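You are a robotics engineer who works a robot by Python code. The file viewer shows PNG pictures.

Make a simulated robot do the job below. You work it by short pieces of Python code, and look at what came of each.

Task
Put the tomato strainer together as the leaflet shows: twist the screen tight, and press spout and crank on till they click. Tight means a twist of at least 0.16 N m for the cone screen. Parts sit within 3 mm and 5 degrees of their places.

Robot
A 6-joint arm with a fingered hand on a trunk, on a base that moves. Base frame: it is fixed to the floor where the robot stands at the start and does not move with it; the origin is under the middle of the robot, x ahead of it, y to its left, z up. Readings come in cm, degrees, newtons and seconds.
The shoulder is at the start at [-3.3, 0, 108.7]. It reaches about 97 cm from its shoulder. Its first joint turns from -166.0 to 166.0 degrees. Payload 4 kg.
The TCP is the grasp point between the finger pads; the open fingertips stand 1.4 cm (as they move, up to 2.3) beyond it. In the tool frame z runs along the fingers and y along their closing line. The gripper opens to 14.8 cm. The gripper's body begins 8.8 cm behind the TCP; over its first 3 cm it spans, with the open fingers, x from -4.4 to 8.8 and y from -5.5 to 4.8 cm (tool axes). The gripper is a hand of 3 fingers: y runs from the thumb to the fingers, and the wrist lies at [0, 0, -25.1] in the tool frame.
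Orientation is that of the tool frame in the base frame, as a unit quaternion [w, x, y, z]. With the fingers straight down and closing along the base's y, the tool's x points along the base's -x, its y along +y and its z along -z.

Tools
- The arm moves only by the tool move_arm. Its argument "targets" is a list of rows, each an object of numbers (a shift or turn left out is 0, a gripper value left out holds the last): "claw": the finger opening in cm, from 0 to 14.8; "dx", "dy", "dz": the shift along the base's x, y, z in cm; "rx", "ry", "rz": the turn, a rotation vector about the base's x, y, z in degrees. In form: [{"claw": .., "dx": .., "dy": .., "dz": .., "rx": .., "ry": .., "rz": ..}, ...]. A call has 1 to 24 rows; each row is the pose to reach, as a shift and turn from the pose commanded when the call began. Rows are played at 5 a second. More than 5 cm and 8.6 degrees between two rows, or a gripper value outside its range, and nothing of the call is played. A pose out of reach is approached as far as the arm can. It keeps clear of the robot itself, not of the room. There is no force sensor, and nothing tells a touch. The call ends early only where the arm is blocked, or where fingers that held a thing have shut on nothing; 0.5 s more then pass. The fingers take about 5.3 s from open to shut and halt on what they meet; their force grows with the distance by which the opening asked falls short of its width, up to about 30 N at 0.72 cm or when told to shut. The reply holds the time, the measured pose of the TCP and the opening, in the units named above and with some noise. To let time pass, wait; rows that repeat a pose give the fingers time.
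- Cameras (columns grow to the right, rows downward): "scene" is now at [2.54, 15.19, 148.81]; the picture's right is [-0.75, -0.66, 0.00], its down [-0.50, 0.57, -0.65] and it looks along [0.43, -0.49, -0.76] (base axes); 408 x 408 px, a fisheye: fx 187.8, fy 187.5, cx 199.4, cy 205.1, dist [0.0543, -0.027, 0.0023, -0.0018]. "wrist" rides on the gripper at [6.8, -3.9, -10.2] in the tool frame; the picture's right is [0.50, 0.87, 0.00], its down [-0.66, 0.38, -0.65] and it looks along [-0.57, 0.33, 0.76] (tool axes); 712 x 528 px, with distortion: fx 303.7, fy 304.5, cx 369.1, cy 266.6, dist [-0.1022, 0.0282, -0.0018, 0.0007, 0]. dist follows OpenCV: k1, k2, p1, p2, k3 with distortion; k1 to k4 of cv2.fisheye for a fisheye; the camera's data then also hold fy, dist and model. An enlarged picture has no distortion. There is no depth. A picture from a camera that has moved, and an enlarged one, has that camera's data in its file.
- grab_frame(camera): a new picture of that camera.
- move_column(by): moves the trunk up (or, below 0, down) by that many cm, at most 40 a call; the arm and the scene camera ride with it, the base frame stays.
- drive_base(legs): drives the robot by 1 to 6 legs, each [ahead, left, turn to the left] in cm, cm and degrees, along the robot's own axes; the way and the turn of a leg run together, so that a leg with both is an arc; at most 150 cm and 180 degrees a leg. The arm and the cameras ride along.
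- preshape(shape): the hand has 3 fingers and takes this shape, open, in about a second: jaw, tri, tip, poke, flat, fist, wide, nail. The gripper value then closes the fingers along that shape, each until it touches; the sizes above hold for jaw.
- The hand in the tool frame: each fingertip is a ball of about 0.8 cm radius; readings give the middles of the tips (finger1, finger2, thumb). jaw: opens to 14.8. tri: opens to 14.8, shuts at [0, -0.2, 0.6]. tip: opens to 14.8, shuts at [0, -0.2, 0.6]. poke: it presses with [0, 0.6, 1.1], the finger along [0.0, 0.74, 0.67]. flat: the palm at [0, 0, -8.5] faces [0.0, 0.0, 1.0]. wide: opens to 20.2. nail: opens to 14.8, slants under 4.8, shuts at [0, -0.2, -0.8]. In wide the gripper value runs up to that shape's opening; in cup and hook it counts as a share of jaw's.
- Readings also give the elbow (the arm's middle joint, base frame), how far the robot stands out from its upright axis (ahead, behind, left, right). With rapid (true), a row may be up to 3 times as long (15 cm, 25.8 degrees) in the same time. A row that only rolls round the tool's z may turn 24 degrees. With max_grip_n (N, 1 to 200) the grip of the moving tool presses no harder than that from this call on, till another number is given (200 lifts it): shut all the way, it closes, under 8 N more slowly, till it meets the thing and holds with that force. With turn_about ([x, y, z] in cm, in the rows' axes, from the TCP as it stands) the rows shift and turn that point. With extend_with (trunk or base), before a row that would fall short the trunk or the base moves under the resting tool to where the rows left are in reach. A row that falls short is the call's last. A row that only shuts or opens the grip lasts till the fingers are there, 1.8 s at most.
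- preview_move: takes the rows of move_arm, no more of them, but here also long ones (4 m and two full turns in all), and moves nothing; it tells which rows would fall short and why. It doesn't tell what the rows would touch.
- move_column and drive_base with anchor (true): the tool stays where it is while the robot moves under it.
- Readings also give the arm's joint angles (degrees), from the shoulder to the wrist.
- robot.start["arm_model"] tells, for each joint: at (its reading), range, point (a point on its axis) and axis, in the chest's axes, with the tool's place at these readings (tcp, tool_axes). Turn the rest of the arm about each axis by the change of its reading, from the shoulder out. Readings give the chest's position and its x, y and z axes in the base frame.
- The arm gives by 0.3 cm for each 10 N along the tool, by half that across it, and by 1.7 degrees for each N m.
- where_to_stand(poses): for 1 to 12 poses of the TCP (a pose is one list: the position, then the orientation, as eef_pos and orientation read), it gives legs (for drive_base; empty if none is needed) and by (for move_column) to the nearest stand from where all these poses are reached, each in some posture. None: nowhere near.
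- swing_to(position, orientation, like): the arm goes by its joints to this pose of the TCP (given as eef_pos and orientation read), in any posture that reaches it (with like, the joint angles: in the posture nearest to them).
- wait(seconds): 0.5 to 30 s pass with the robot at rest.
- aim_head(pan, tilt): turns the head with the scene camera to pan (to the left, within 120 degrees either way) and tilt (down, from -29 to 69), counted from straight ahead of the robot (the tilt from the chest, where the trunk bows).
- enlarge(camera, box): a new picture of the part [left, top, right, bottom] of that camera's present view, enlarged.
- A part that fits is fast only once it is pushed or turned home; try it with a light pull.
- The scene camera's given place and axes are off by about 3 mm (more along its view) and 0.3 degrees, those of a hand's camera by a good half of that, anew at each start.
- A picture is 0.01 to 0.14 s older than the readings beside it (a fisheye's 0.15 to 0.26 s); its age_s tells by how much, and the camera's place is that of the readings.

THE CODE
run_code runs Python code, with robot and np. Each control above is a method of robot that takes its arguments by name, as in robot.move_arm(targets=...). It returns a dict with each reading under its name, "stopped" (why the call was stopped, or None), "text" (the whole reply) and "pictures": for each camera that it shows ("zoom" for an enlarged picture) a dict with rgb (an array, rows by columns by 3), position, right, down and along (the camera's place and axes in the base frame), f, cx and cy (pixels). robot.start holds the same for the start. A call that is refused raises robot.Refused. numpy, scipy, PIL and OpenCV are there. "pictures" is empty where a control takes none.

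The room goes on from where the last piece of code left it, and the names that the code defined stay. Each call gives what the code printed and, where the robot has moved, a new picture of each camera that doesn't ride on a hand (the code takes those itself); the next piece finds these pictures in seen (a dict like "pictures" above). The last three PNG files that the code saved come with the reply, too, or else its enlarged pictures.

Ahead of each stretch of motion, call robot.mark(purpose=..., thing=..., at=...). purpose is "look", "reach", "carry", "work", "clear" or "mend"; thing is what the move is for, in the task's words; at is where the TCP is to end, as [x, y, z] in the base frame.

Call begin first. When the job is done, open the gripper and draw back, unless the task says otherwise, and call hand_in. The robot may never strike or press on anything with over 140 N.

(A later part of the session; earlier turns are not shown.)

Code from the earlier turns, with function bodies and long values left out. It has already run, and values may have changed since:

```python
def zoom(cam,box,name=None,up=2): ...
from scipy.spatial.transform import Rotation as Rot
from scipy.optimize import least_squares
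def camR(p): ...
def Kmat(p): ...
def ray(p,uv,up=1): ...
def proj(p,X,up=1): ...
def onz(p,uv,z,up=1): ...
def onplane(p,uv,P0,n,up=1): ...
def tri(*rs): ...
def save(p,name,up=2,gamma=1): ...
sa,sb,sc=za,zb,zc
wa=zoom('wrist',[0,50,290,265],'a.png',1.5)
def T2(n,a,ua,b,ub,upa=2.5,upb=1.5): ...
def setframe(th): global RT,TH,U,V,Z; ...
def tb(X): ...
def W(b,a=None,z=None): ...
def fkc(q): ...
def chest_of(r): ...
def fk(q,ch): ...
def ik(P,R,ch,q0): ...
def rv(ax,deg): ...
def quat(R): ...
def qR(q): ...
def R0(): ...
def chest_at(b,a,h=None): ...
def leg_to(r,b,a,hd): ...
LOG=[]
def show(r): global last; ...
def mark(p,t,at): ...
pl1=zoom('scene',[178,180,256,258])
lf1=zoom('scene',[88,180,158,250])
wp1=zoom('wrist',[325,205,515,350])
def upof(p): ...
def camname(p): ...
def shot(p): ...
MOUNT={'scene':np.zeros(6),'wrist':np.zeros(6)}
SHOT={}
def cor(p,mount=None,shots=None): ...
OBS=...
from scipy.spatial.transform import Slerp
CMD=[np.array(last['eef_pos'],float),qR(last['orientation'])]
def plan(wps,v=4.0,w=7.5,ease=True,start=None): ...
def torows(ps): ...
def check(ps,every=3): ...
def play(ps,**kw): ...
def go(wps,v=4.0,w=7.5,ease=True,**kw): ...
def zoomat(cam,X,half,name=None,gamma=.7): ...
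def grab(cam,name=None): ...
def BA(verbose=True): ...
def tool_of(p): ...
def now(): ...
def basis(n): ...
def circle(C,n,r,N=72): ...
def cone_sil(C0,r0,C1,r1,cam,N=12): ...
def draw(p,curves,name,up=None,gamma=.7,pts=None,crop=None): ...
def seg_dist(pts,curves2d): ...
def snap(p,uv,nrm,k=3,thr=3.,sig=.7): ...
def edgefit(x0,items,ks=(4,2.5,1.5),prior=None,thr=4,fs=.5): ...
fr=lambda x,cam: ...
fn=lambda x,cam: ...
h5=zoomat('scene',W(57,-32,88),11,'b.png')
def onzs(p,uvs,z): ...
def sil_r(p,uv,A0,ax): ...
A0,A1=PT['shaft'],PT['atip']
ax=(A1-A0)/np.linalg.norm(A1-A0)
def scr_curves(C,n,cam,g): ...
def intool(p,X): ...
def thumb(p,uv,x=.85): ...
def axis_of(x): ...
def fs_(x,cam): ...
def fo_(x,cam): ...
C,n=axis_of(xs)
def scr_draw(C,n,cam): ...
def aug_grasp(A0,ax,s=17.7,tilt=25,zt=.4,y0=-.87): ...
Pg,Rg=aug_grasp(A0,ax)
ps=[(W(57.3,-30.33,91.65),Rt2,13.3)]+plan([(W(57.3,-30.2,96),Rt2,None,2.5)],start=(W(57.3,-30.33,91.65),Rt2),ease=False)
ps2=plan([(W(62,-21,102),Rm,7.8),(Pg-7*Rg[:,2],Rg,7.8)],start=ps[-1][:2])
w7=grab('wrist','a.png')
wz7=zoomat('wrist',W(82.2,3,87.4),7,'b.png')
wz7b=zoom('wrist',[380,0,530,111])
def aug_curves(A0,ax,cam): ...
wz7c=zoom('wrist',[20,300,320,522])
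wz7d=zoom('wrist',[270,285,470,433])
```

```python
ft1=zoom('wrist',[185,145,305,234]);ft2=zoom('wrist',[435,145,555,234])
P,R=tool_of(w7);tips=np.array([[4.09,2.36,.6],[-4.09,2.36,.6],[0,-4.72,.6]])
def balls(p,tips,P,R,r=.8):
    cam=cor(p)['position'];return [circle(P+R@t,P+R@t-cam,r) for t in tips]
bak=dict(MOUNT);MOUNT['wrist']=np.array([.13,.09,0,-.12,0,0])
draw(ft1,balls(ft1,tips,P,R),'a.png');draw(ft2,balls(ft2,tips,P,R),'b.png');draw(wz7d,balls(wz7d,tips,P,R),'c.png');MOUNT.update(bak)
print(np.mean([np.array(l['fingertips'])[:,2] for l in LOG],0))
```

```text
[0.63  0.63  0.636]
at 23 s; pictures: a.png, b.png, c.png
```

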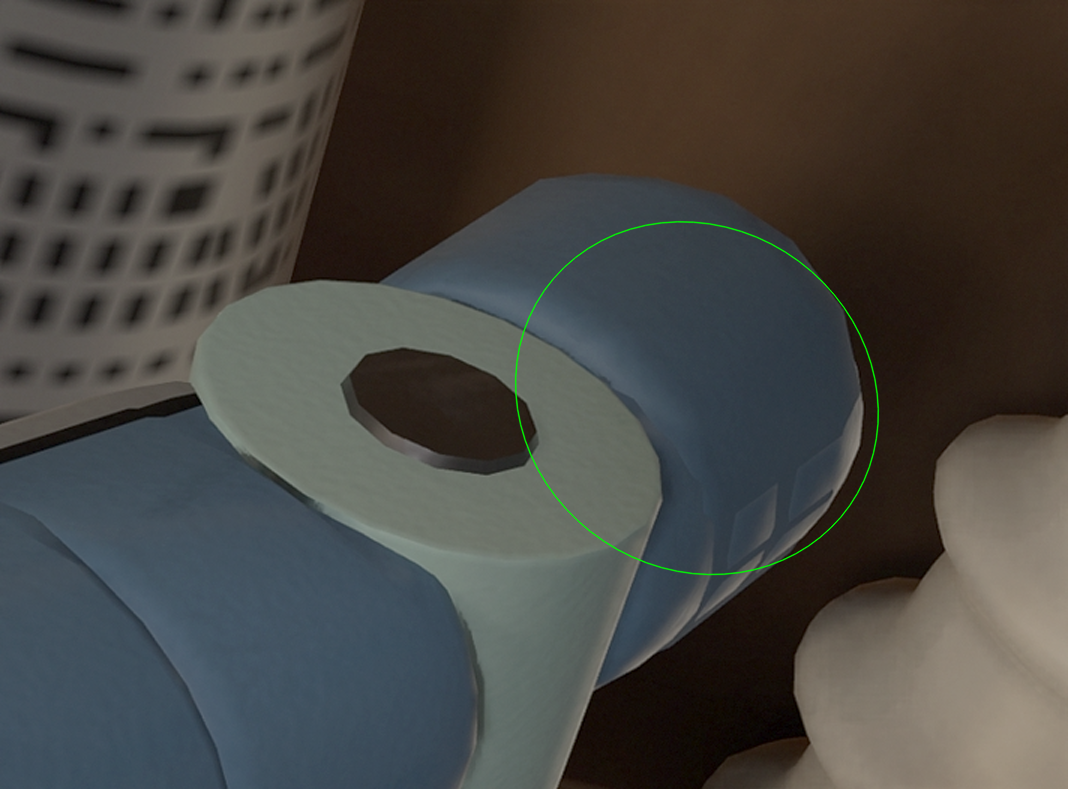

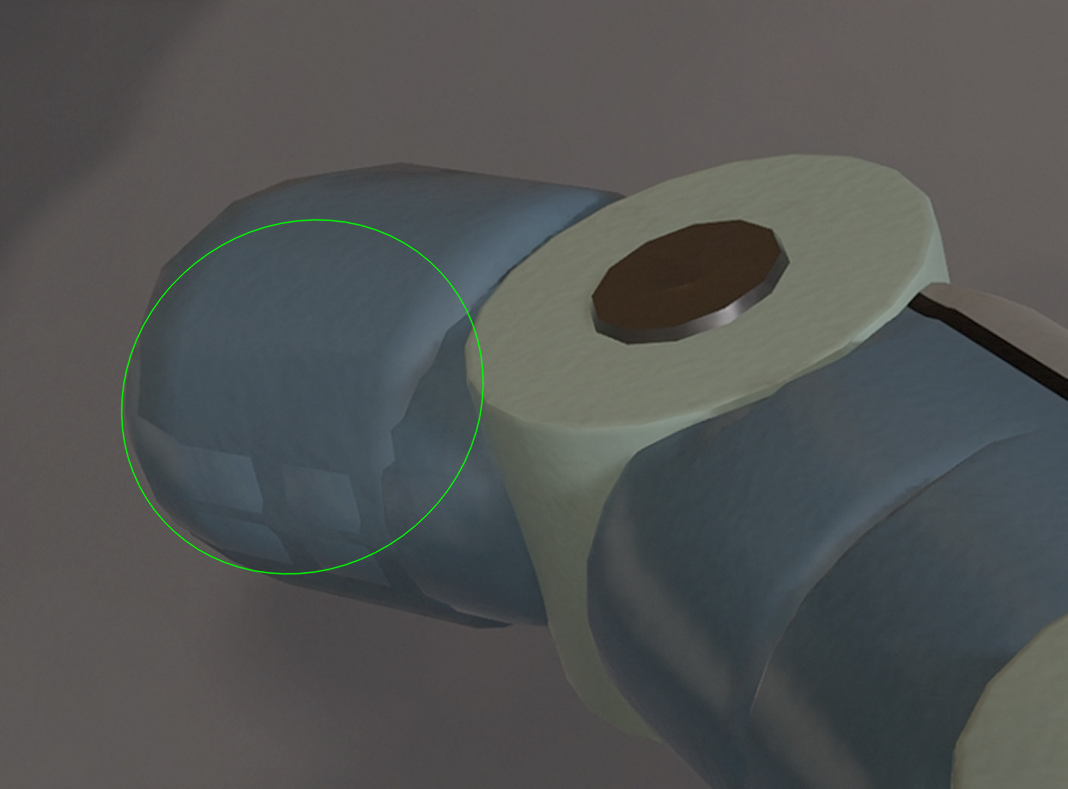

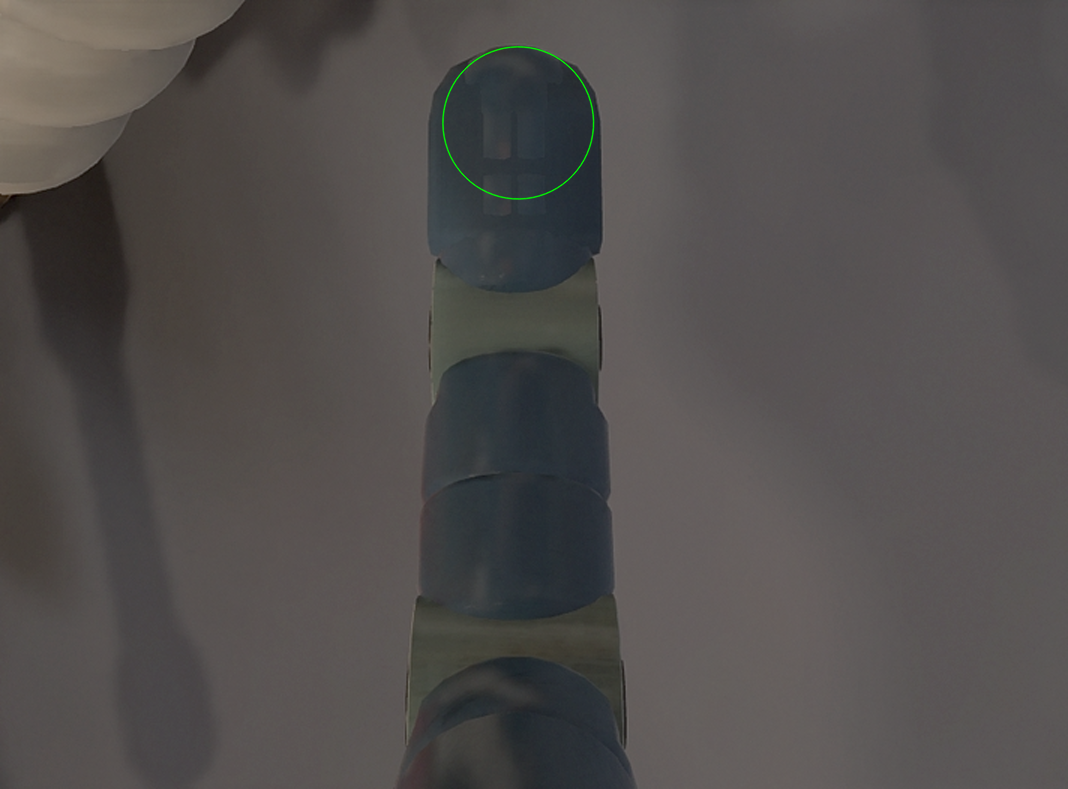

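```python
OBS['leafL'].append((wz7c,(144,156)));OBS['leafM'].append((wz7c,(135,294)));OBS['leafdot'].append((wz7c,(161,555)));OBS['shaft'].append((wz7c,(827,54)))
M0=np.array([0,0,0,0,0,0,.13,.08,.05,0,0,0.]);MS=np.array([.25,.25,.4,.25,.25,.25,.03,.07,.1,.14,.14,.14])
def BA(verbose=True,shotsig=None):
    names=list(OBS)
    X0=np.array([tri(*[ray(cor(p),uv,upof(p)) for p,uv in OBS[n]])[0] for n in names])
    rows=[];shots=sorted({shot(p) for n in names for p,_ in OBS[n]})
    for i,n in enumerate(names):
        for p,uv in OBS[n]:
            R=camR(p);d=ray(p,uv,upof(p))[1]@R
            rows.append((i,0 if camname(p)=='scene' else 1,p['position'],R,d,min(p['f']*upof(p)/2,1100.)*(.4 if n.startswith('tub') else 1),shots.index(shot(p))))
    I,Cn,Pp,Rr,D,Wt,Si=[np.array([r[k] for r in rows]) for k in range(7)]
    ns=len(shots)*6;ss=np.tile(shotsig if shotsig is not None else [.01]*6,len(shots))
    def f(x):
        m=x[:12].reshape(2,6)[Cn]+x[12:12+ns].reshape(-1,6)[Si];X=x[12+ns:].reshape(-1,3);dR=Rot.from_rotvec(np.radians(m[:,3:])).as_matrix()
        v=np.einsum('ni,nij->nj',X[I]-Pp,Rr)-m[:,:3];v=np.einsum('ni,nij->nj',v,dR);L=np.linalg.norm(v,axis=1)
        w=1/np.sqrt(1/Wt**2+(0.025/L)**2)
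        return np.r_[(x[:12]-M0)/MS,x[12:12+ns]/ss,((v/L[:,None]-D)*w[:,None]).ravel()]
    s=least_squares(f,np.r_[M0,np.zeros(ns),X0.ravel()],loss='soft_l1',f_scale=2)
    MOUNT['scene'],MOUNT['wrist']=s.x[:6],s.x[6:12];SHOT.clear();X=s.x[12+ns:].reshape(-1,3)
    sd=np.sqrt(np.diag(np.linalg.inv(s.jac.T@s.jac)));print('cost',s.cost,MOUNT,sd[:12]);e=np.linalg.norm(s.fun[12+ns:].reshape(-1,3),axis=1)
    if verbose:
        for i,n in enumerate(names): print(n,tb(X[i]).round(2),sd[12+ns+3*i:][:3].round(2),e[I==i].round(1))
    if shotsig is not None:
        for i,s_ in enumerate(shots):
            R=Rr[Si==i][0];d=s.x[12+6*i:18+6*i];print(s_[0],tb(s_[1:]).round(0),tb(R@d[:3]),tb(R@d[3:]))
    return dict(zip(names,X))
PT=BA(False,[.1,.1,.1,.1,.1,.1]);print(tb(PT['atip']),tb(PT['screw']))
PT=BA()
h7b=zoomat('scene',W(76,5,98),12)
draw(h7b,balls(h7b,tips,P,R)+[[cor(w7)['position']],circle(P-13.6*R[:,2],R[:,2],2.6)],'a.png');
```

```text
cost 22.609307299928602 {'scene': array([ 0.136, -0.139,  0.057,  0.3  ,  0.026, -0.173]), 'wrist': array([ 0.131,  0.108,  0.08 , -0.15 ,  0.029,  0.108])} [0.183 0.18  0.159 0.129 0.12  0.11  0.029 0.065 0.08  0.091 0.077 0.088]
scene [ -2.  15. 149.] [-0.005  0.005 -0.01 ] [-0.002  0.014  0.021]
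scene [ 22. -14. 149.] [ 0.003 -0.035  0.016] [-0.03  -0.026 -0.018]
scene [ 22. -14. 149.] [0.012 0.004 0.005] [-0.001 -0.018  0.015]
wrist [ 26. -66. 133.] [-0.02  -0.026 -0.021] [ 0.009  0.034 -0.051]
wrist [ 20. -29. 133.] [ 0.067  0.07  -0.016] [ 0.075 -0.04   0.005]
wrist [ 46. -57. 124.] [ 0.035  0.031 -0.005] [ 0.018 -0.018  0.016]
wrist [ 65. -65. 110.] [ 0.009 -0.112  0.056] [-0.05  -0.009 -0.015]
wrist [ 64. -26. 103.] [-0.03   0.059 -0.042] [ 0.028  0.013 -0.002]
wrist [ 71.   9. 102.] [-0.067  0.001  0.018] [-0.034  0.026  0.001]
[82.576 10.249 87.725] [ 52.661 -46.593  83.194]
cost 36.109623524651624 {'scene': array([ 0.361, -0.339,  0.019,  0.253, -0.069, -0.216]), 'wrist': array([ 0.137,  0.16 ,  0.028, -0.197,  0.035,  0.026])} [0.138 0.132 0.101 0.081 0.083 0.055 0.028 0.07  0.065 0.057 0.044 0.046]
screw [ 52.65 -46.59  83.41] [0.04 0.05 0.1 ] [0.7 0.3 0.2 0.1 0.3]
nl [ 50.94 -23.29  82.99] [0.08 0.07 0.14] [0.6 1.  0.3 1. ]
fl [ 63.72 -23.35  82.93] [0.09 0.07 0.15] [0.7 0.6 0.3 1.2]
nr [ 50.83 -48.4   82.93] [0.04 0.05 0.11] [0.3 0.6 0.5 0.5 0.2]
spout [ 75.94 -21.07  87.49] [0.12 0.08 0.15] [1.  1.5 0.2 0.5]
neck [ 57.1  -42.62 104.86] [0.07 0.06 0.11] [0.2 1.9 0.9 0.4]
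shaft [ 82.41 -14.77  87.62] [0.07 0.08 0.11] [1.8 0.5 0.9 2.  0.8]
atip [82.49 10.22 87.93] [0.13 0.05 0.16] [1.  1.8 0.4 1.1 0.4]
leafL [ 68.77 -28.32  83.45] [0.07 0.08 0.13] [1.1 0.6 0.2 0.5]
leafdot [ 69.95 -62.92  86.78] [0.08 0.07 0.15] [0.4 1.9 1.4 1. ]
ghn [ 54.73 -11.11  94.95] [0.08 0.07 0.12] [0.3 2.2 0.9 0.4]
ghf [ 60.47 -11.25  95.01] [0.09 0.06 0.12] [0.6 0.6 0.5 0.5]
tubnl [ 53.54 -63.34  92.27] [0.09 0.08 0.17] [1.2 0.4 0.9 1.2]
tubfl [ 62.91 -63.39  92.47] [0.16 0.15 0.26] [0.2 0.5 0.7 0.8]
tubfr [ 62.98 -75.87  92.23] [0.1  0.15 0.23] [0.7 0.8 1.2 1.4]
tubnr [ 53.46 -75.87  92.24] [0.1  0.12 0.2 ] [0.5 1.1 1.2 1.6]
ptop [ 84.14 -21.96  99.68] [0.13 0.09 0.13] [0.4 0.1 0.3]
hub [ 77.76 -74.46  85.36] [0.28 0.22 0.38] [0.3 0.3]
leafR [ 67.99 -68.57  83.47] [0.13 0.18 0.3 ] [0.1 0.2]
leafM [ 68.57 -38.28  83.56] [0.05 0.08 0.13] [0.4 1.4 0.6 0.6 0.7]
tray [86.86 11.08 83.42] [0.31 0.09 0.36] [0.1 0.3]
tcorner [90.39 14.49 82.39] [0.31 0.06 0.31] [0.6 0.3 1.2]
at 23 s; pictures: a.png
```

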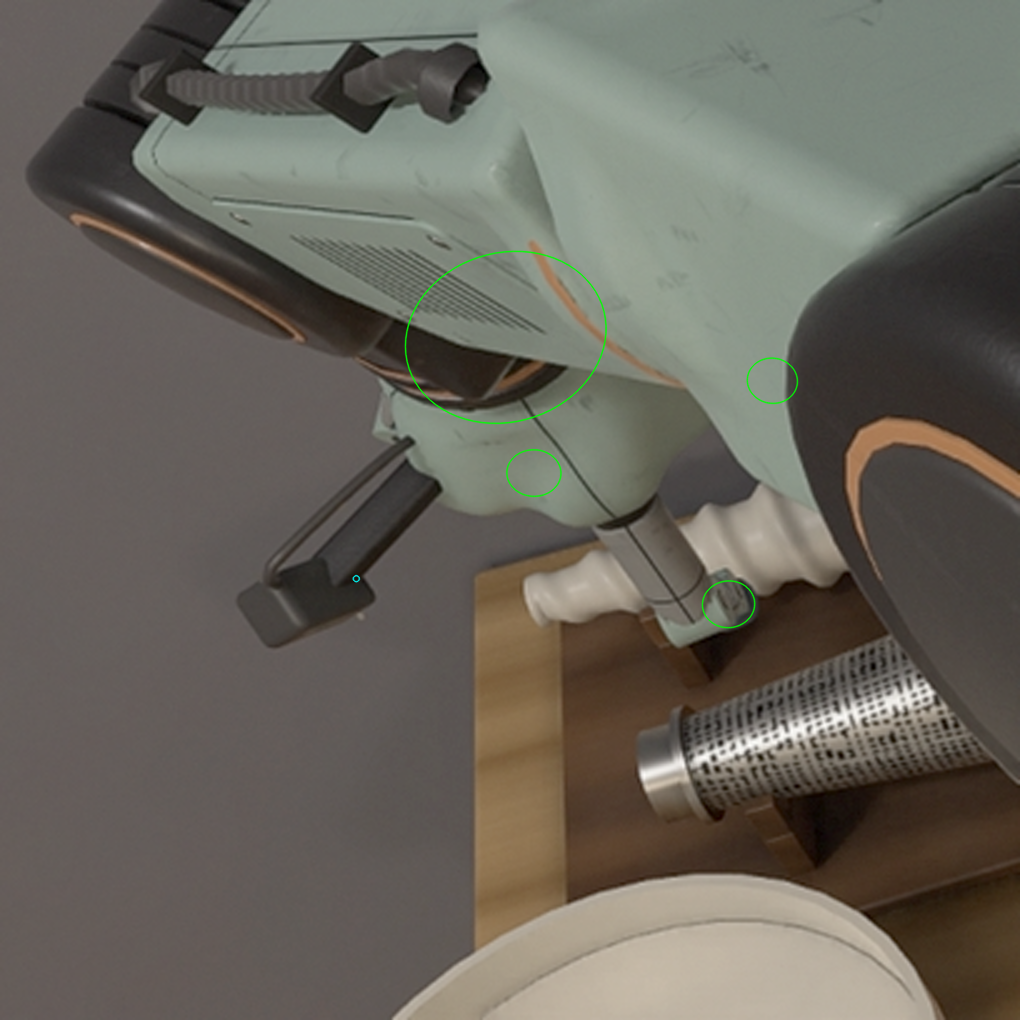

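```python
A0=W(82.43,-14.75,87.65);A1=W(82.62,10.2,87.75);ax=(A1-A0)/np.linalg.norm(A1-A0)
draw(w7,aug_curves(A0,ax,cor(w7)['position']),'c.png')
Pg,Rg=aug_grasp(A0,ax,17.2,25,.55,-.87);Pg=Pg+W(-.08,-.05,.12);Rg=rv(V,.3)@Rg;print(tb(Pg))
mark('reach','auger (spiral)',Pg)
ps=plan([(Pg-2.5*Rg[:,2]+.25*Rg[:,1],Rg,None,2.5),(Pg+.1*Rg[:,1],Rg,None,1.2)])
ps+=[(Pg,Rg,4.6)]
play(ps,max_grip_n=25);now()
w8=grab('wrist','a.png');h8=zoomat('scene',W(80,2,89),12,'b.png')
```

```text
[83.031  2.509 88.702]
t 25.9 stopped None tcp(b,a,z) [83.11  2.54 88.89] rot [ -1.5 -25.3   6.7] w 4.15 q [-31.5, 55.0, 0.0, 51.4, -24.1, 45.8, 36.7]
  tips [[0.78, 1.44, -0.03], [-0.69, 1.4, -0.03], [0.01, -3.25, 0.52]] base [5.7, -35.88, -19.0] chest [-0.17, -33.55, 109.26]
  err [0.08 0.03 0.19] [-0.01 -0.3  -0.15]
  cam-tcp [82.99  2.58 89.04] err [-0.04  0.07  0.34] [ 0.01 -0.21 -0.07]
at 26 s; pictures: scene, c.png, a.png, b.png
```

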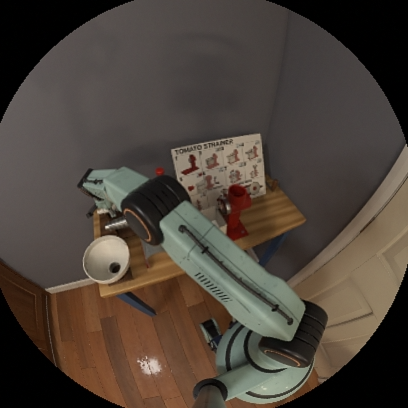

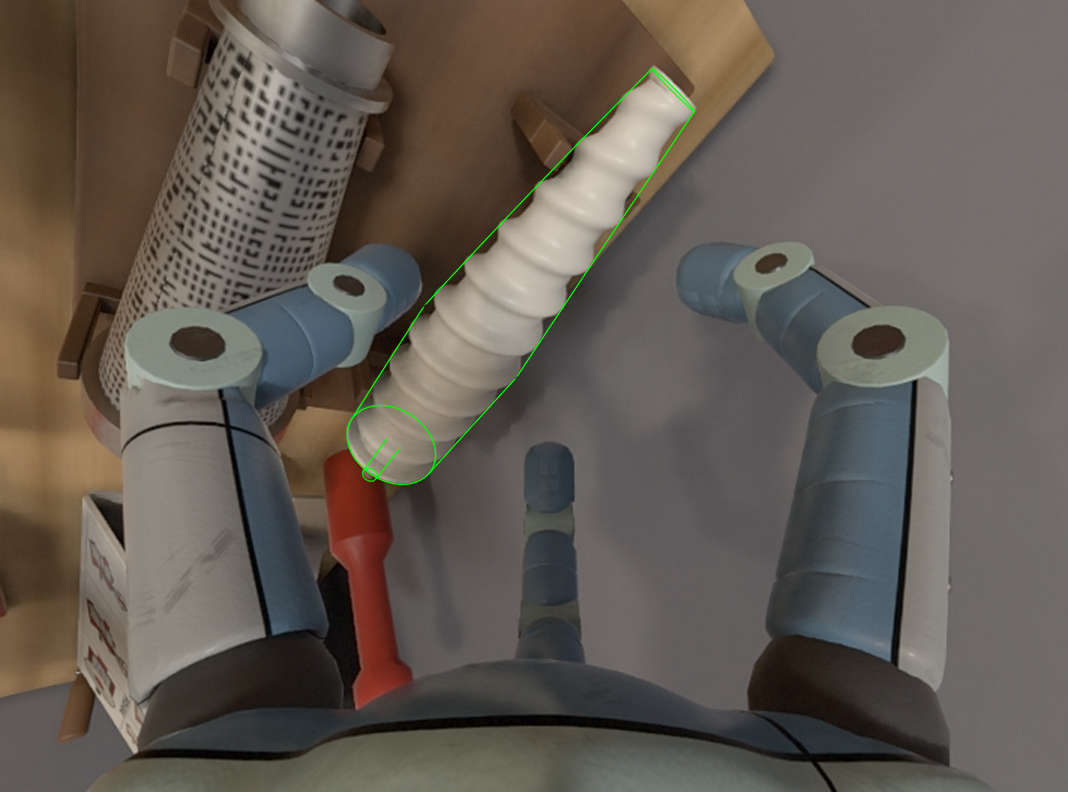

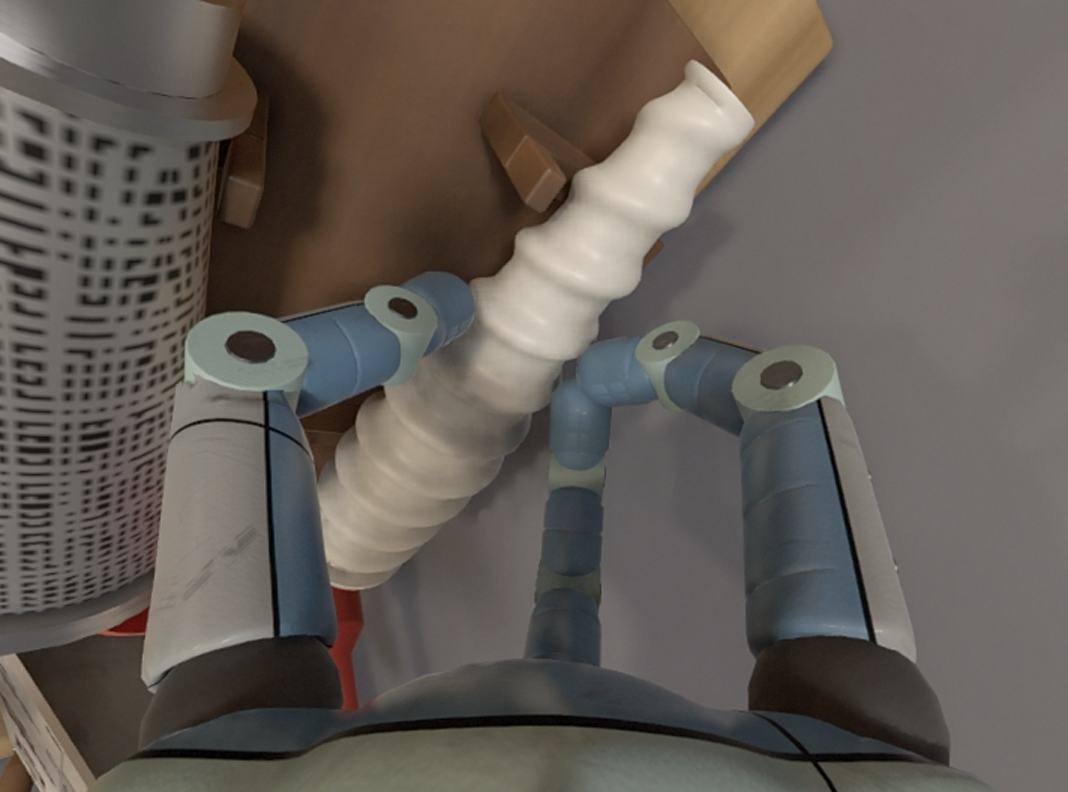

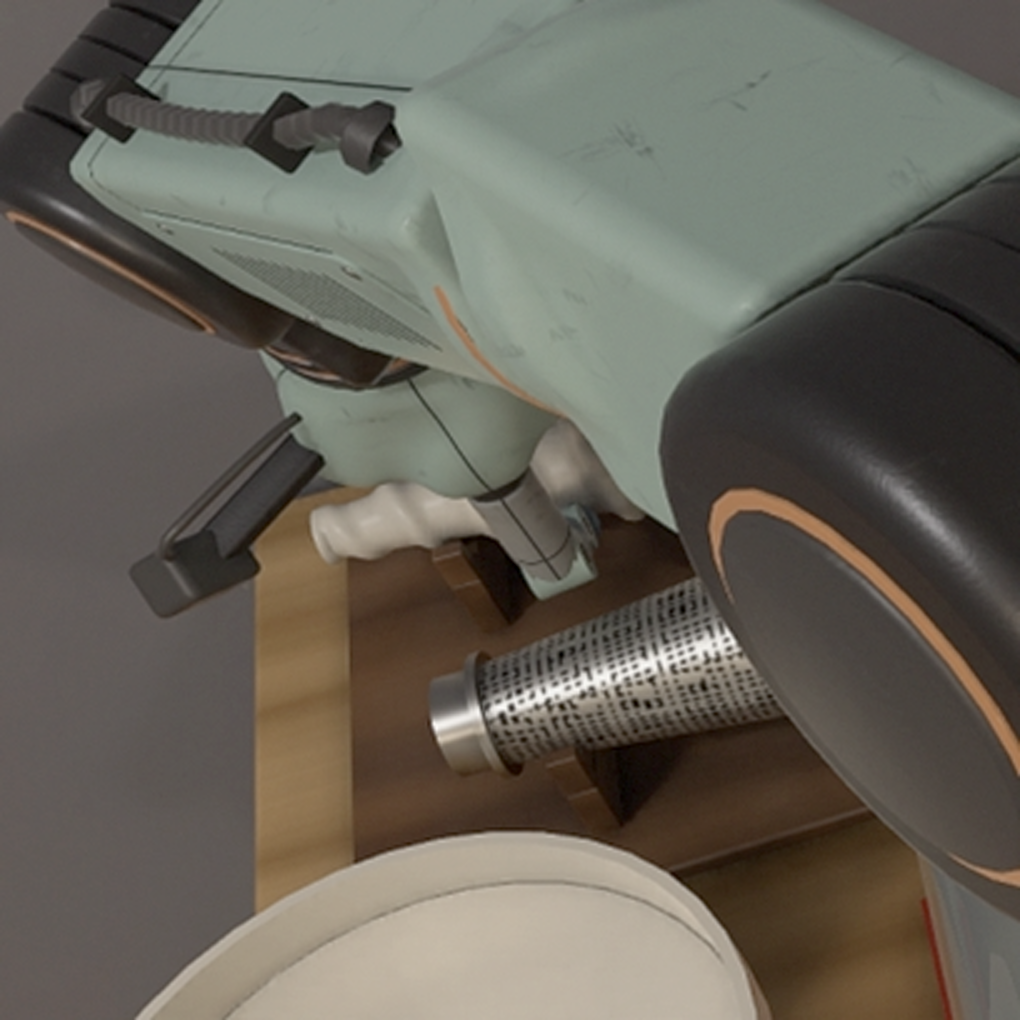

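```python
P,R=tool_of(w8)
draw(w8,aug_curves(A0,ax,cor(w8)['position'])+balls(w8,np.array(last['fingertips']),P,R),'a.png')
for t in last['fingertips']:
    X=P+R@np.array(t)-A0;s=X@ax;print('s',round(s,2),'rad',round(np.linalg.norm(X-s*ax)-.8,2),'crest',round(2.63-(s-12.4)*.1328,2),((X-s*ax)@R).round(2))
print(last['text'])
```

```text
s 18.3 rad 1.71 crest 1.85 [-0.29  2.26 -1.04]
s 16.84 rad 1.84 crest 2.04 [-0.31  2.41 -1.04]
s 16.93 rad 1.52 crest 2.03 [ 0.29 -2.25 -0.49]
t: 25.9
eef_pos: [79.62, -23.96, 88.89]
orientation: [0.185, 0.756, 0.616, 0.117]
gripper_width: 4.15
shape: jaw
fingertips: [[0.78, 1.44, -0.03], [-0.69, 1.4, -0.03], [0.01, -3.25, 0.52]]
joint angles: [-31.5, 55.0, 0.0, 51.4, -24.1, 45.8, 36.7]
elbow: [37.02, -28.33, 122.15]
joints allow a turn about the tool's z of: [130.0, -210.0]
trunk travel left (down, up): [-23.9, 7.8]
robot x, y, heading: [5.7, -35.88, -19.0]
stands out: [69.1, 29.8, 43.9, 26.0]
chest position: [-0.17, -33.55, 109.26]
chest axes: [[0.9331, -0.3217, -0.1605], [0.326, 0.9454, 0.0003], [0.1516, -0.0526, 0.987]]
head pan, tilt: [-22.0, 50.1]
at 26 s; pictures: a.png
```

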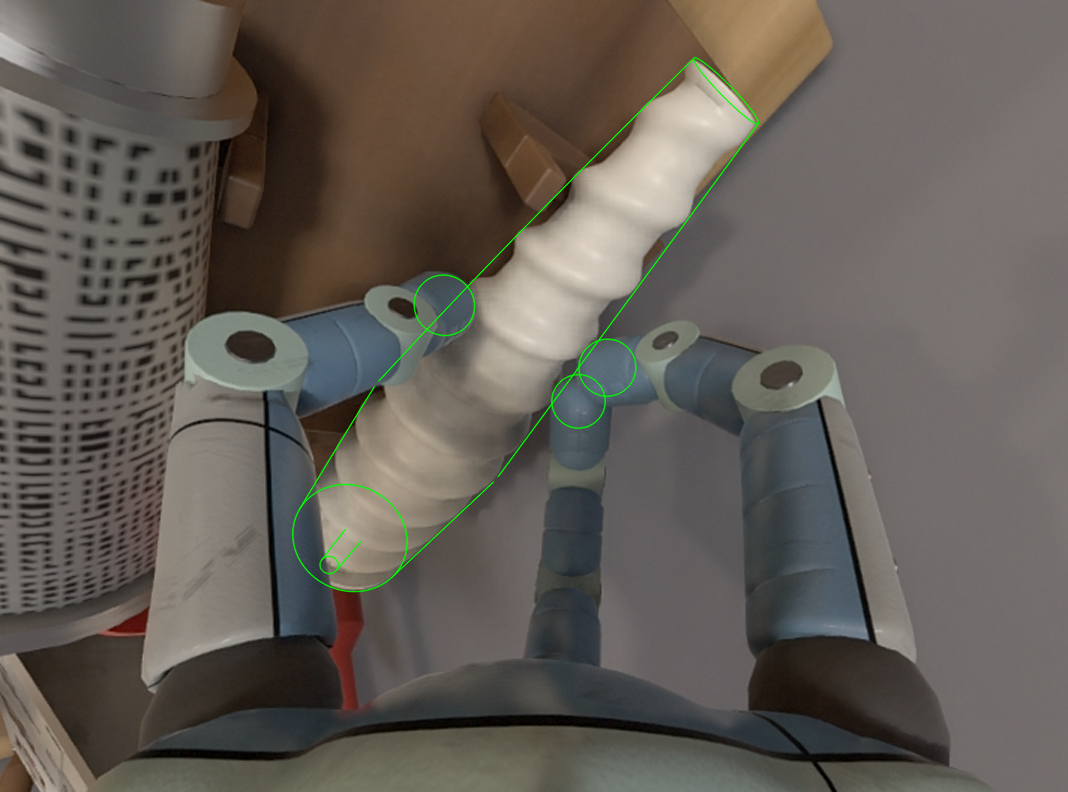

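```python
Pg2,Rg2=aug_grasp(A0,ax,14.8,20,.1,-1.05);Pg2=Pg2+W(-.08,-.05,.1);Rg2=rv(V,.3)@Rg2
mark('mend','auger (spiral)',Pg2)
ps=[(CMD[0],CMD[1],8.2)]+plan([(Pg2+.1*Rg2[:,1],Rg2,None,1.0)])
ps+=[(Pg2,Rg2,5.8)]
play(ps,max_grip_n=8);now()
w9=grab('wrist');P,R=tool_of(w9)
draw(w9,aug_curves(A0,ax,cor(w9)['position'])+balls(w9,np.array(last['fingertips']),P,R),'a.png')
def tips_on(A0,ax,P,R):
  for t in last['fingertips']:
    X=P+R@np.array(t)-A0;s=X@ax;print('s',round(s,2),'rad',round(np.linalg.norm(X-s*ax)-.8,2),'crest',round(2.63-(s-12.4)*.1328,2),((X-s*ax)@R).round(2))
tips_on(A0,ax,P,R)
```

```text
t 29.2 stopped None tcp(b,a,z) [83.43  0.07 88.13] rot [ -1.3 -20.    6.8] w 5.98 q [-28.6, 56.9, 0.0, 46.6, -17.2, 51.5, 28.9]
  tips [[2.87, 1.88, 0.47], [-2.83, 1.88, 0.52], [-0.07, -3.9, 0.59]] base [5.7, -35.88, -19.0] chest [0.04, -33.5, 109.11]
  err [ 0.02 -0.06 -0.13] [-0.16  0.02 -0.18]
  cam-tcp [83.51  0.07 88.33] err [ 0.1  -0.06  0.07] [-0.14  0.01 -0.13]
s 17.92 rad 1.82 crest 1.9 [-0.34  2.59  0.23]
s 12.27 rad 2.56 crest 2.65 [-0.43  3.32  0.26]
s 14.26 rad 1.96 crest 2.38 [ 0.35 -2.72  0.34]
at 29 s; pictures: scene, a.png
```

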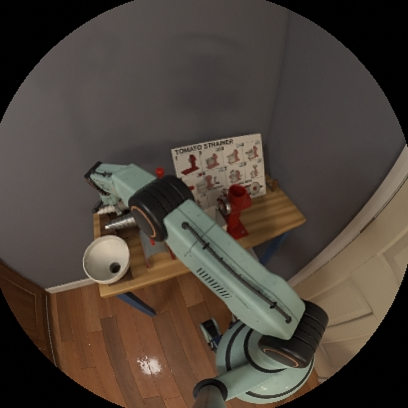

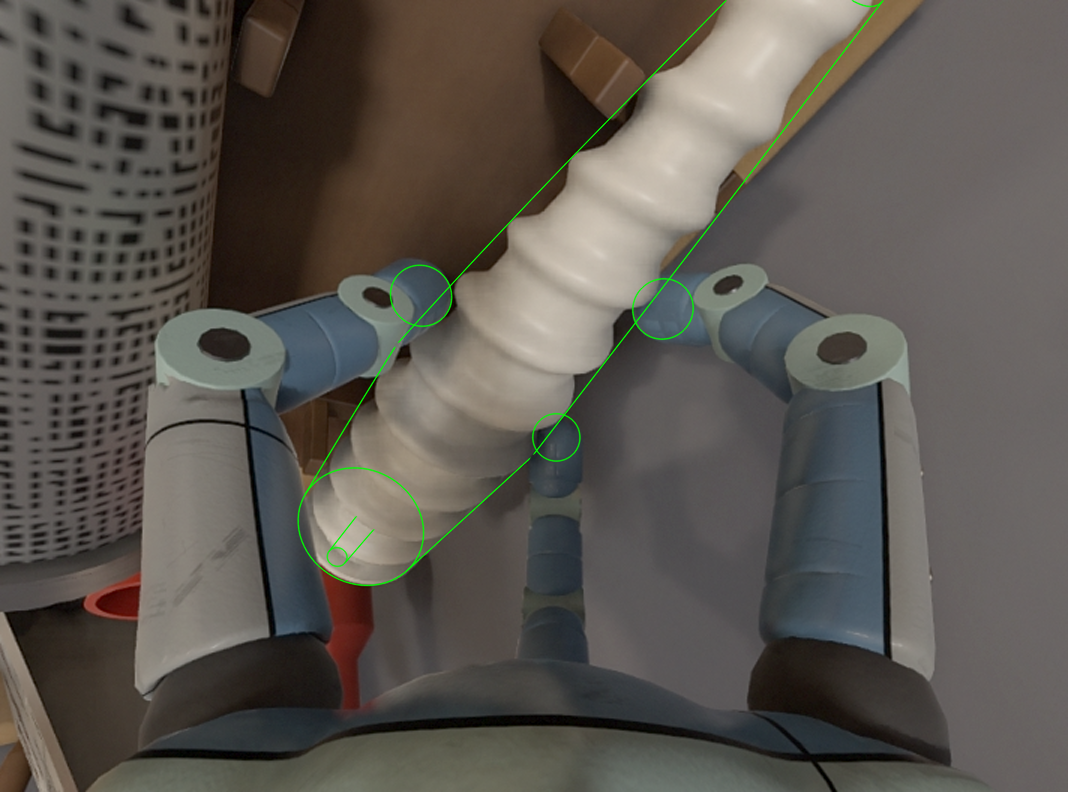

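```python
play([(CMD[0],CMD[1],5.0)],max_grip_n=16);P,R=now();tips_on(A0,ax,P,R)
```

```text
t 29.9 stopped None tcp(b,a,z) [83.43  0.07 88.15] rot [ -1.3 -20.    6.8] w 5.72 q [-28.6, 56.9, 0.0, 46.6, -17.2, 51.5, 28.9]
  tips [[2.62, 1.73, 0.41], [-2.65, 1.69, 0.39], [-0.07, -3.9, 0.59]] base [5.7, -35.88, -19.0] chest [0.04, -33.5, 109.11]
  err [ 0.02 -0.06 -0.11] [-0.16  0.02 -0.18]
  cam-tcp [83.52  0.07 88.33] err [ 0.11 -0.06  0.07] [-0.16  0.02 -0.12]
s 17.65 rad 1.71 crest 1.93 [-0.32  2.48  0.17]
s 12.42 rad 2.35 crest 2.63 [-0.41  3.12  0.14]
s 14.26 rad 1.95 crest 2.38 [ 0.35 -2.71  0.34]
at 30 s; pictures: scene
```

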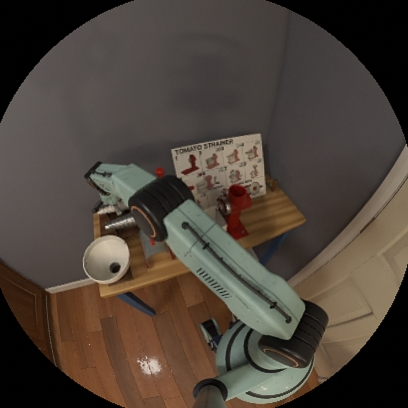

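```python
P,R=now();A0t=(A0-P)@R;axt=ax@R;print(A0t,axt)
AX=W(57.15,-37.8,98.45)   # mouth centre
def tool_for(A0t,axt,Aw,axw,Rhint):
    v=Rhint@axt;c=np.cross(v,axw);R=Rot.from_rotvec(c/np.linalg.norm(c)*np.arctan2(np.linalg.norm(c),v@axw)).as_matrix()@Rhint
    return Aw-R@A0t,R
Pi,Ri=tool_for(A0t,axt,AX+1.2*U,U,rv(U,8)@rv(Z,7.6)@R0());print(tb(Pi))
mark('carry','auger (spiral)',Pi-13.5*U)
go([(CMD[0]+W(0,0,1),CMD[1],None,1),(CMD[0]+W(-.3,0,4),CMD[1],None,2)]);P,R=now()
w10=grab('wrist');draw(w10,aug_curves(P+R@A0t,R@axt,cor(w10)['position']),'a.png');
```

```text
cam-tcp [83.52  0.07 88.33] err [ 0.11 -0.06  0.07] [-0.16  0.02 -0.12]
[-14.561  -3.039   0.284] [ 0.992  0.129 -0.002]
[ 58.302 -21.767  98.539]
t 31.2 stopped None tcp(b,a,z) [83.24  0.21 92.21] rot [ -1.3 -20.1   6.8] w 5.74 q [-29.0, 54.0, 0.0, 45.9, -16.5, 55.0, 28.0]
  tips [[2.59, 1.47, 0.41], [-2.75, 1.58, 0.44], [-0.07, -4.06, 0.57]] base [5.7, -35.88, -19.0] chest [0.06, -33.5, 109.11]
  err [ 0.14  0.08 -0.05] [-0.12 -0.14 -0.18]
  cam-tcp [83.23  0.21 92.21] err [ 0.12  0.08 -0.05] [-0.04 -0.02 -0.16]
at 31 s; pictures: scene, a.png
```

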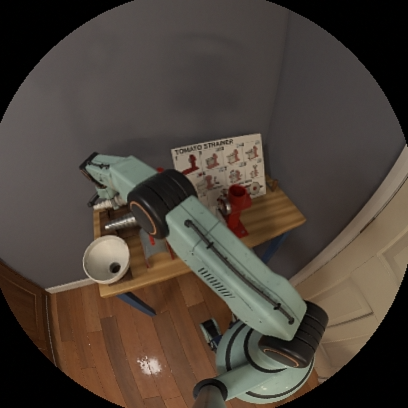

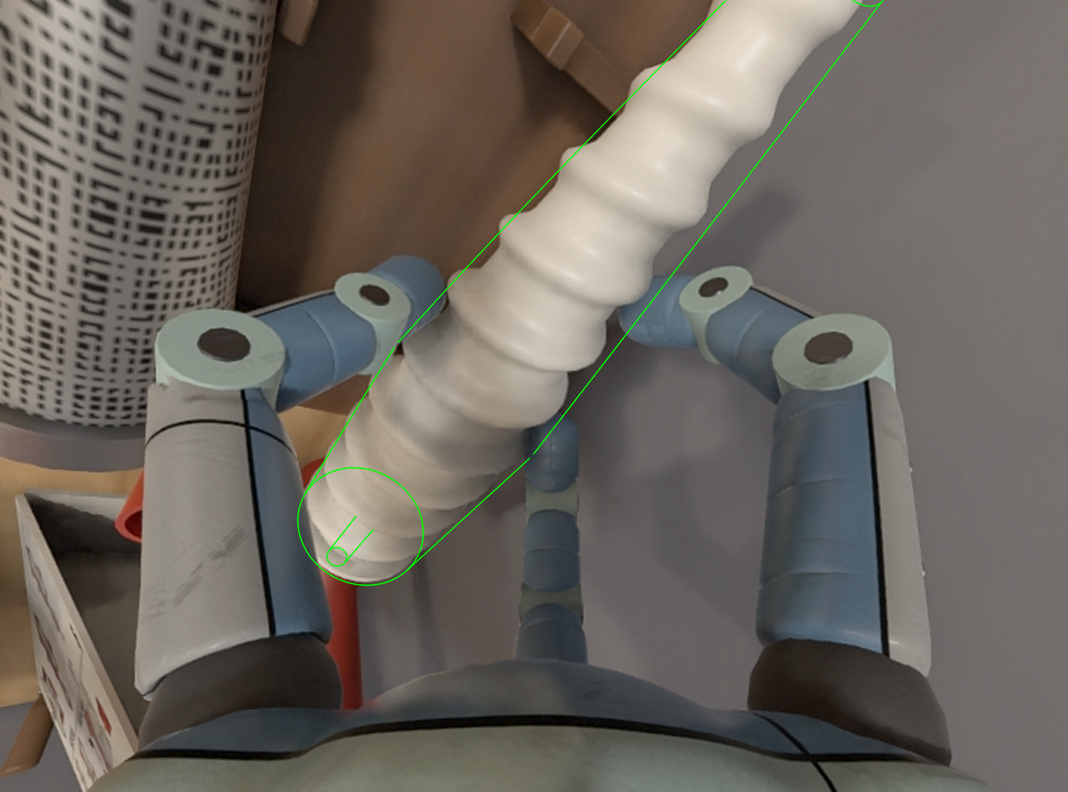

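```python
def mix(Ra,Rb,f): return Slerp([0,1],Rot.from_matrix([Ra,Rb]))(f).as_matrix()
ps=plan([(W(77,-1,99.5),mix(CMD[1],Ri,.25)),(W(64,-10,101.5),mix(CMD[1],Ri,.7)),(Pi+W(.1,0,0),Ri,None,2.5)],v=3.5)
check(ps);play(ps);P,R=now()
w11=grab('wrist');draw(w11,aug_curves(P+R@A0t,R@axt,cor(w11)['position'])+[circle(AX,U,2.93)],'a.png')
h11=zoomat('scene',W(57,-27,98),16);draw(h11,aug_curves(P+R@A0t,R@axt,cor(h11)['position'])+[circle(AX,U,2.93)],'b.png');
```

```text
0 [82.   0.1 94.1] [-29.  51.   0.  48. -16.  57.  27.] 0.0 True wrist [ 74.    0.  117.9]
3 [ 75.   -1.7 100. ] [-30.  39.   0.  61. -11.  63.  26.] 0.0 True wrist [ 70.2  -1.8 124.7]
6 [ 65.9  -7.9 101.4] [-27.  25.   0.  83.  -6.  62.  22.] 0.0 True wrist [ 64.6  -7.9 126.5]
9 [ 61.1 -14.2 101.1] [-22.  18.   0.  94.  -3.  62.  15.] 0.0 True wrist [ 62.3 -14.2 126.2]
12 [ 58.5 -20.8  99. ] [-14.  16.   0. 101.  -1.  61.   7.] 0.0 True wrist [ 61.7 -20.7 123.9]
13 [ 58.4 -21.8  98.5] [-13.  16.   0. 102.  -1.  61.   5.] 0.0 True wrist [ 61.9 -21.7 123.4]
t 34.3 stopped None tcp(b,a,z) [ 58.61 -21.59  98.48] rot [0.6 8.1 7.5] w 5.73 q [-13.1, 16.4, 0.0, 101.4, -0.4, 61.1, 5.1]
  tips [[2.75, 1.43, 0.59], [-2.71, 1.58, 0.48], [-0.07, -4.06, 0.57]] base [5.7, -35.88, -19.0] chest [0.07, -33.52, 109.12]
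  err [ 0.21  0.18 -0.06] [0.2  0.08 0.06]
  cam-tcp [ 58.59 -21.84  98.5 ] err [ 0.19 -0.07 -0.04] [0.16 0.1  0.16]
at 34 s; pictures: scene, a.png, b.png
```

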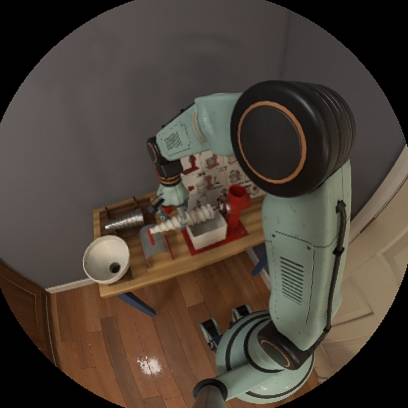

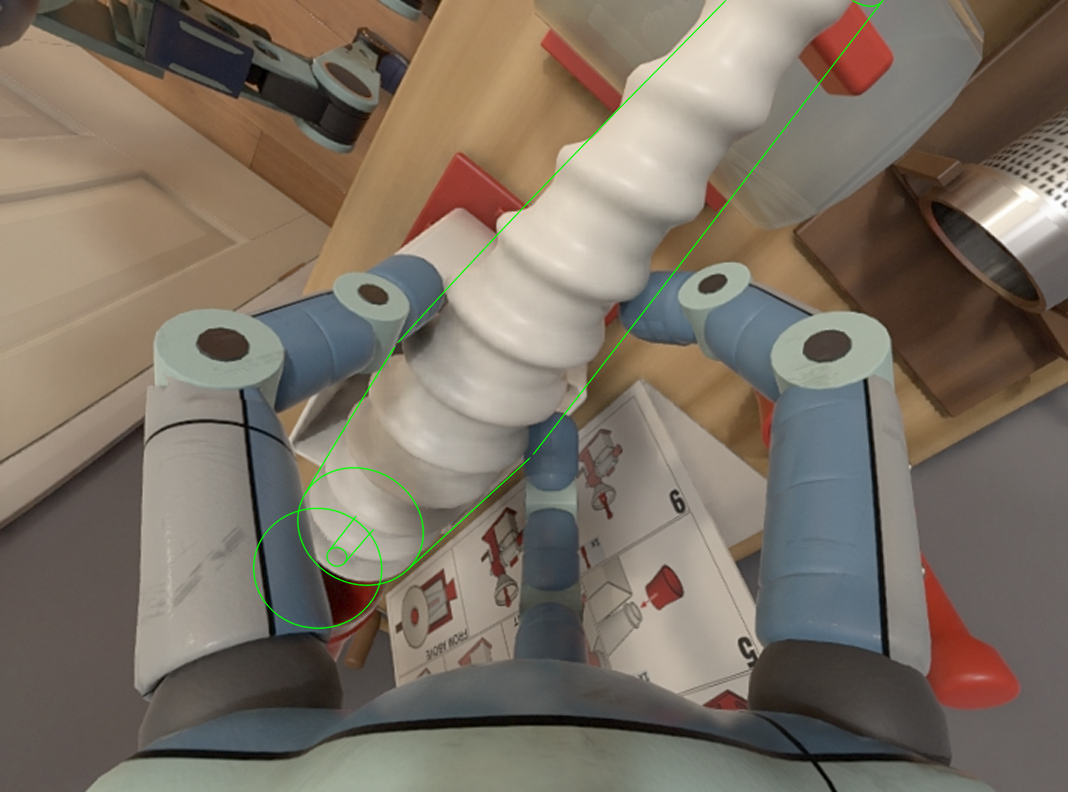

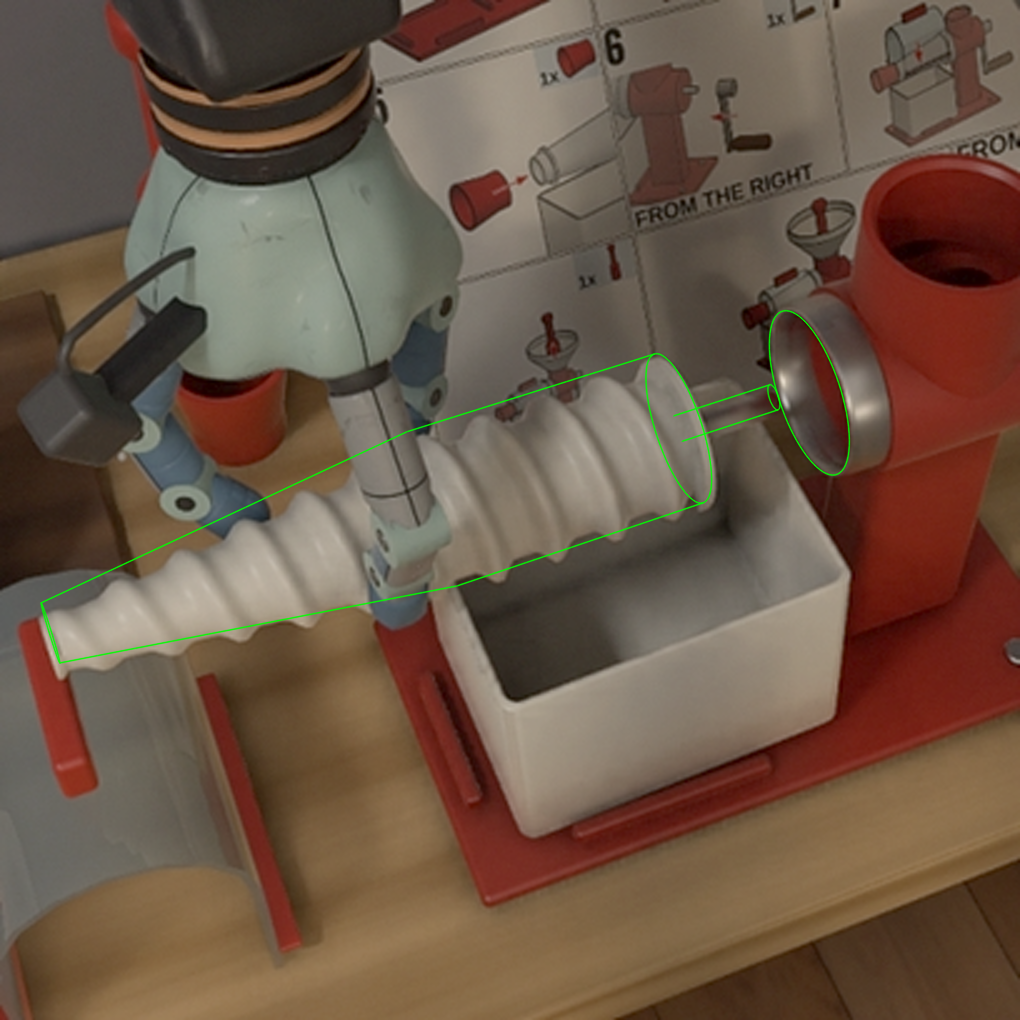

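```python
def body_fns():
    def axx(x): n=W(np.radians(x[3]),1,0);return W(x[0],x[1],x[2]),n/np.linalg.norm(n)
    def ringf(x,cam): C,n=axx(x);return [circle(C,n,x[4])]
    def neck(x,cam): C,n=axx(x);return [circle(C-x[5]*n+x[6]*Z,Z,x[7])]
    def back(x,cam): C,n=axx(x);return [circle(C-x[8]*n,n,x[9]),circle(C-x[8]*n,n,x[10],24)]
    def barrel(x,cam): C,n=axx(x);return cone_sil(C-1.6*n,x[9],C-(x[8]-.3)*n,x[9],cam,16)
    return axx,ringf,neck,back,barrel
axx,ringf,neck,back,barrel=body_fns()
h11r=zoomat('scene',W(57,-40,99),8,'c.png')
xb,E=edgefit([57.15,-37.8,98.45,.25,2.92,4.8,6.35,2.68,9.75,3.25,.55],
  [(p,neck) for p in (pl1,sc,wa,wp1,h11r)]+[(p,ringf) for p in (pl1,sc,h5,h11r)]+[(wp1,ringf,lambda u,v:u>575),(wp1,back),(wp1,barrel,lambda u,v:v<470),(wa,barrel,lambda u,v:(v<420)&(u>215)&(u<430)),(pl1,barrel,lambda u,v:v>340)],ks=(2.5,1.5,1.2),prior=[9,9,9,.15,9,9,9,9,9,9,9])
cur=lambda p:sum([f(xb,cor(p)['position']) for f in (ringf,neck,back,barrel)],[])
draw(h11r,cur(h11r),'c.png')
h11a=zoomat('scene',W(57,-24,98),13.5,'a.png')
w11a=zoom('wrist',[160,0,712,410]);save(w11a,'b.png',1.5,.7)
```

```text
fit [ 57.153 -37.867  98.453  -0.122   2.9     4.737   6.266   2.68    9.734   3.344   0.537] [(73, 0.19), (54, 0.24), (73, 0.19), (73, 0.56), (73, 0.2), (73, 0.21), (72, 0.19), (72, 0.3), (73, 0.29), (20, 0.22), (93, 0.15), (16, 0.2), (12, 0.55), (16, 0.3)]
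at 34 s; pictures: c.png, a.png, b.png
```

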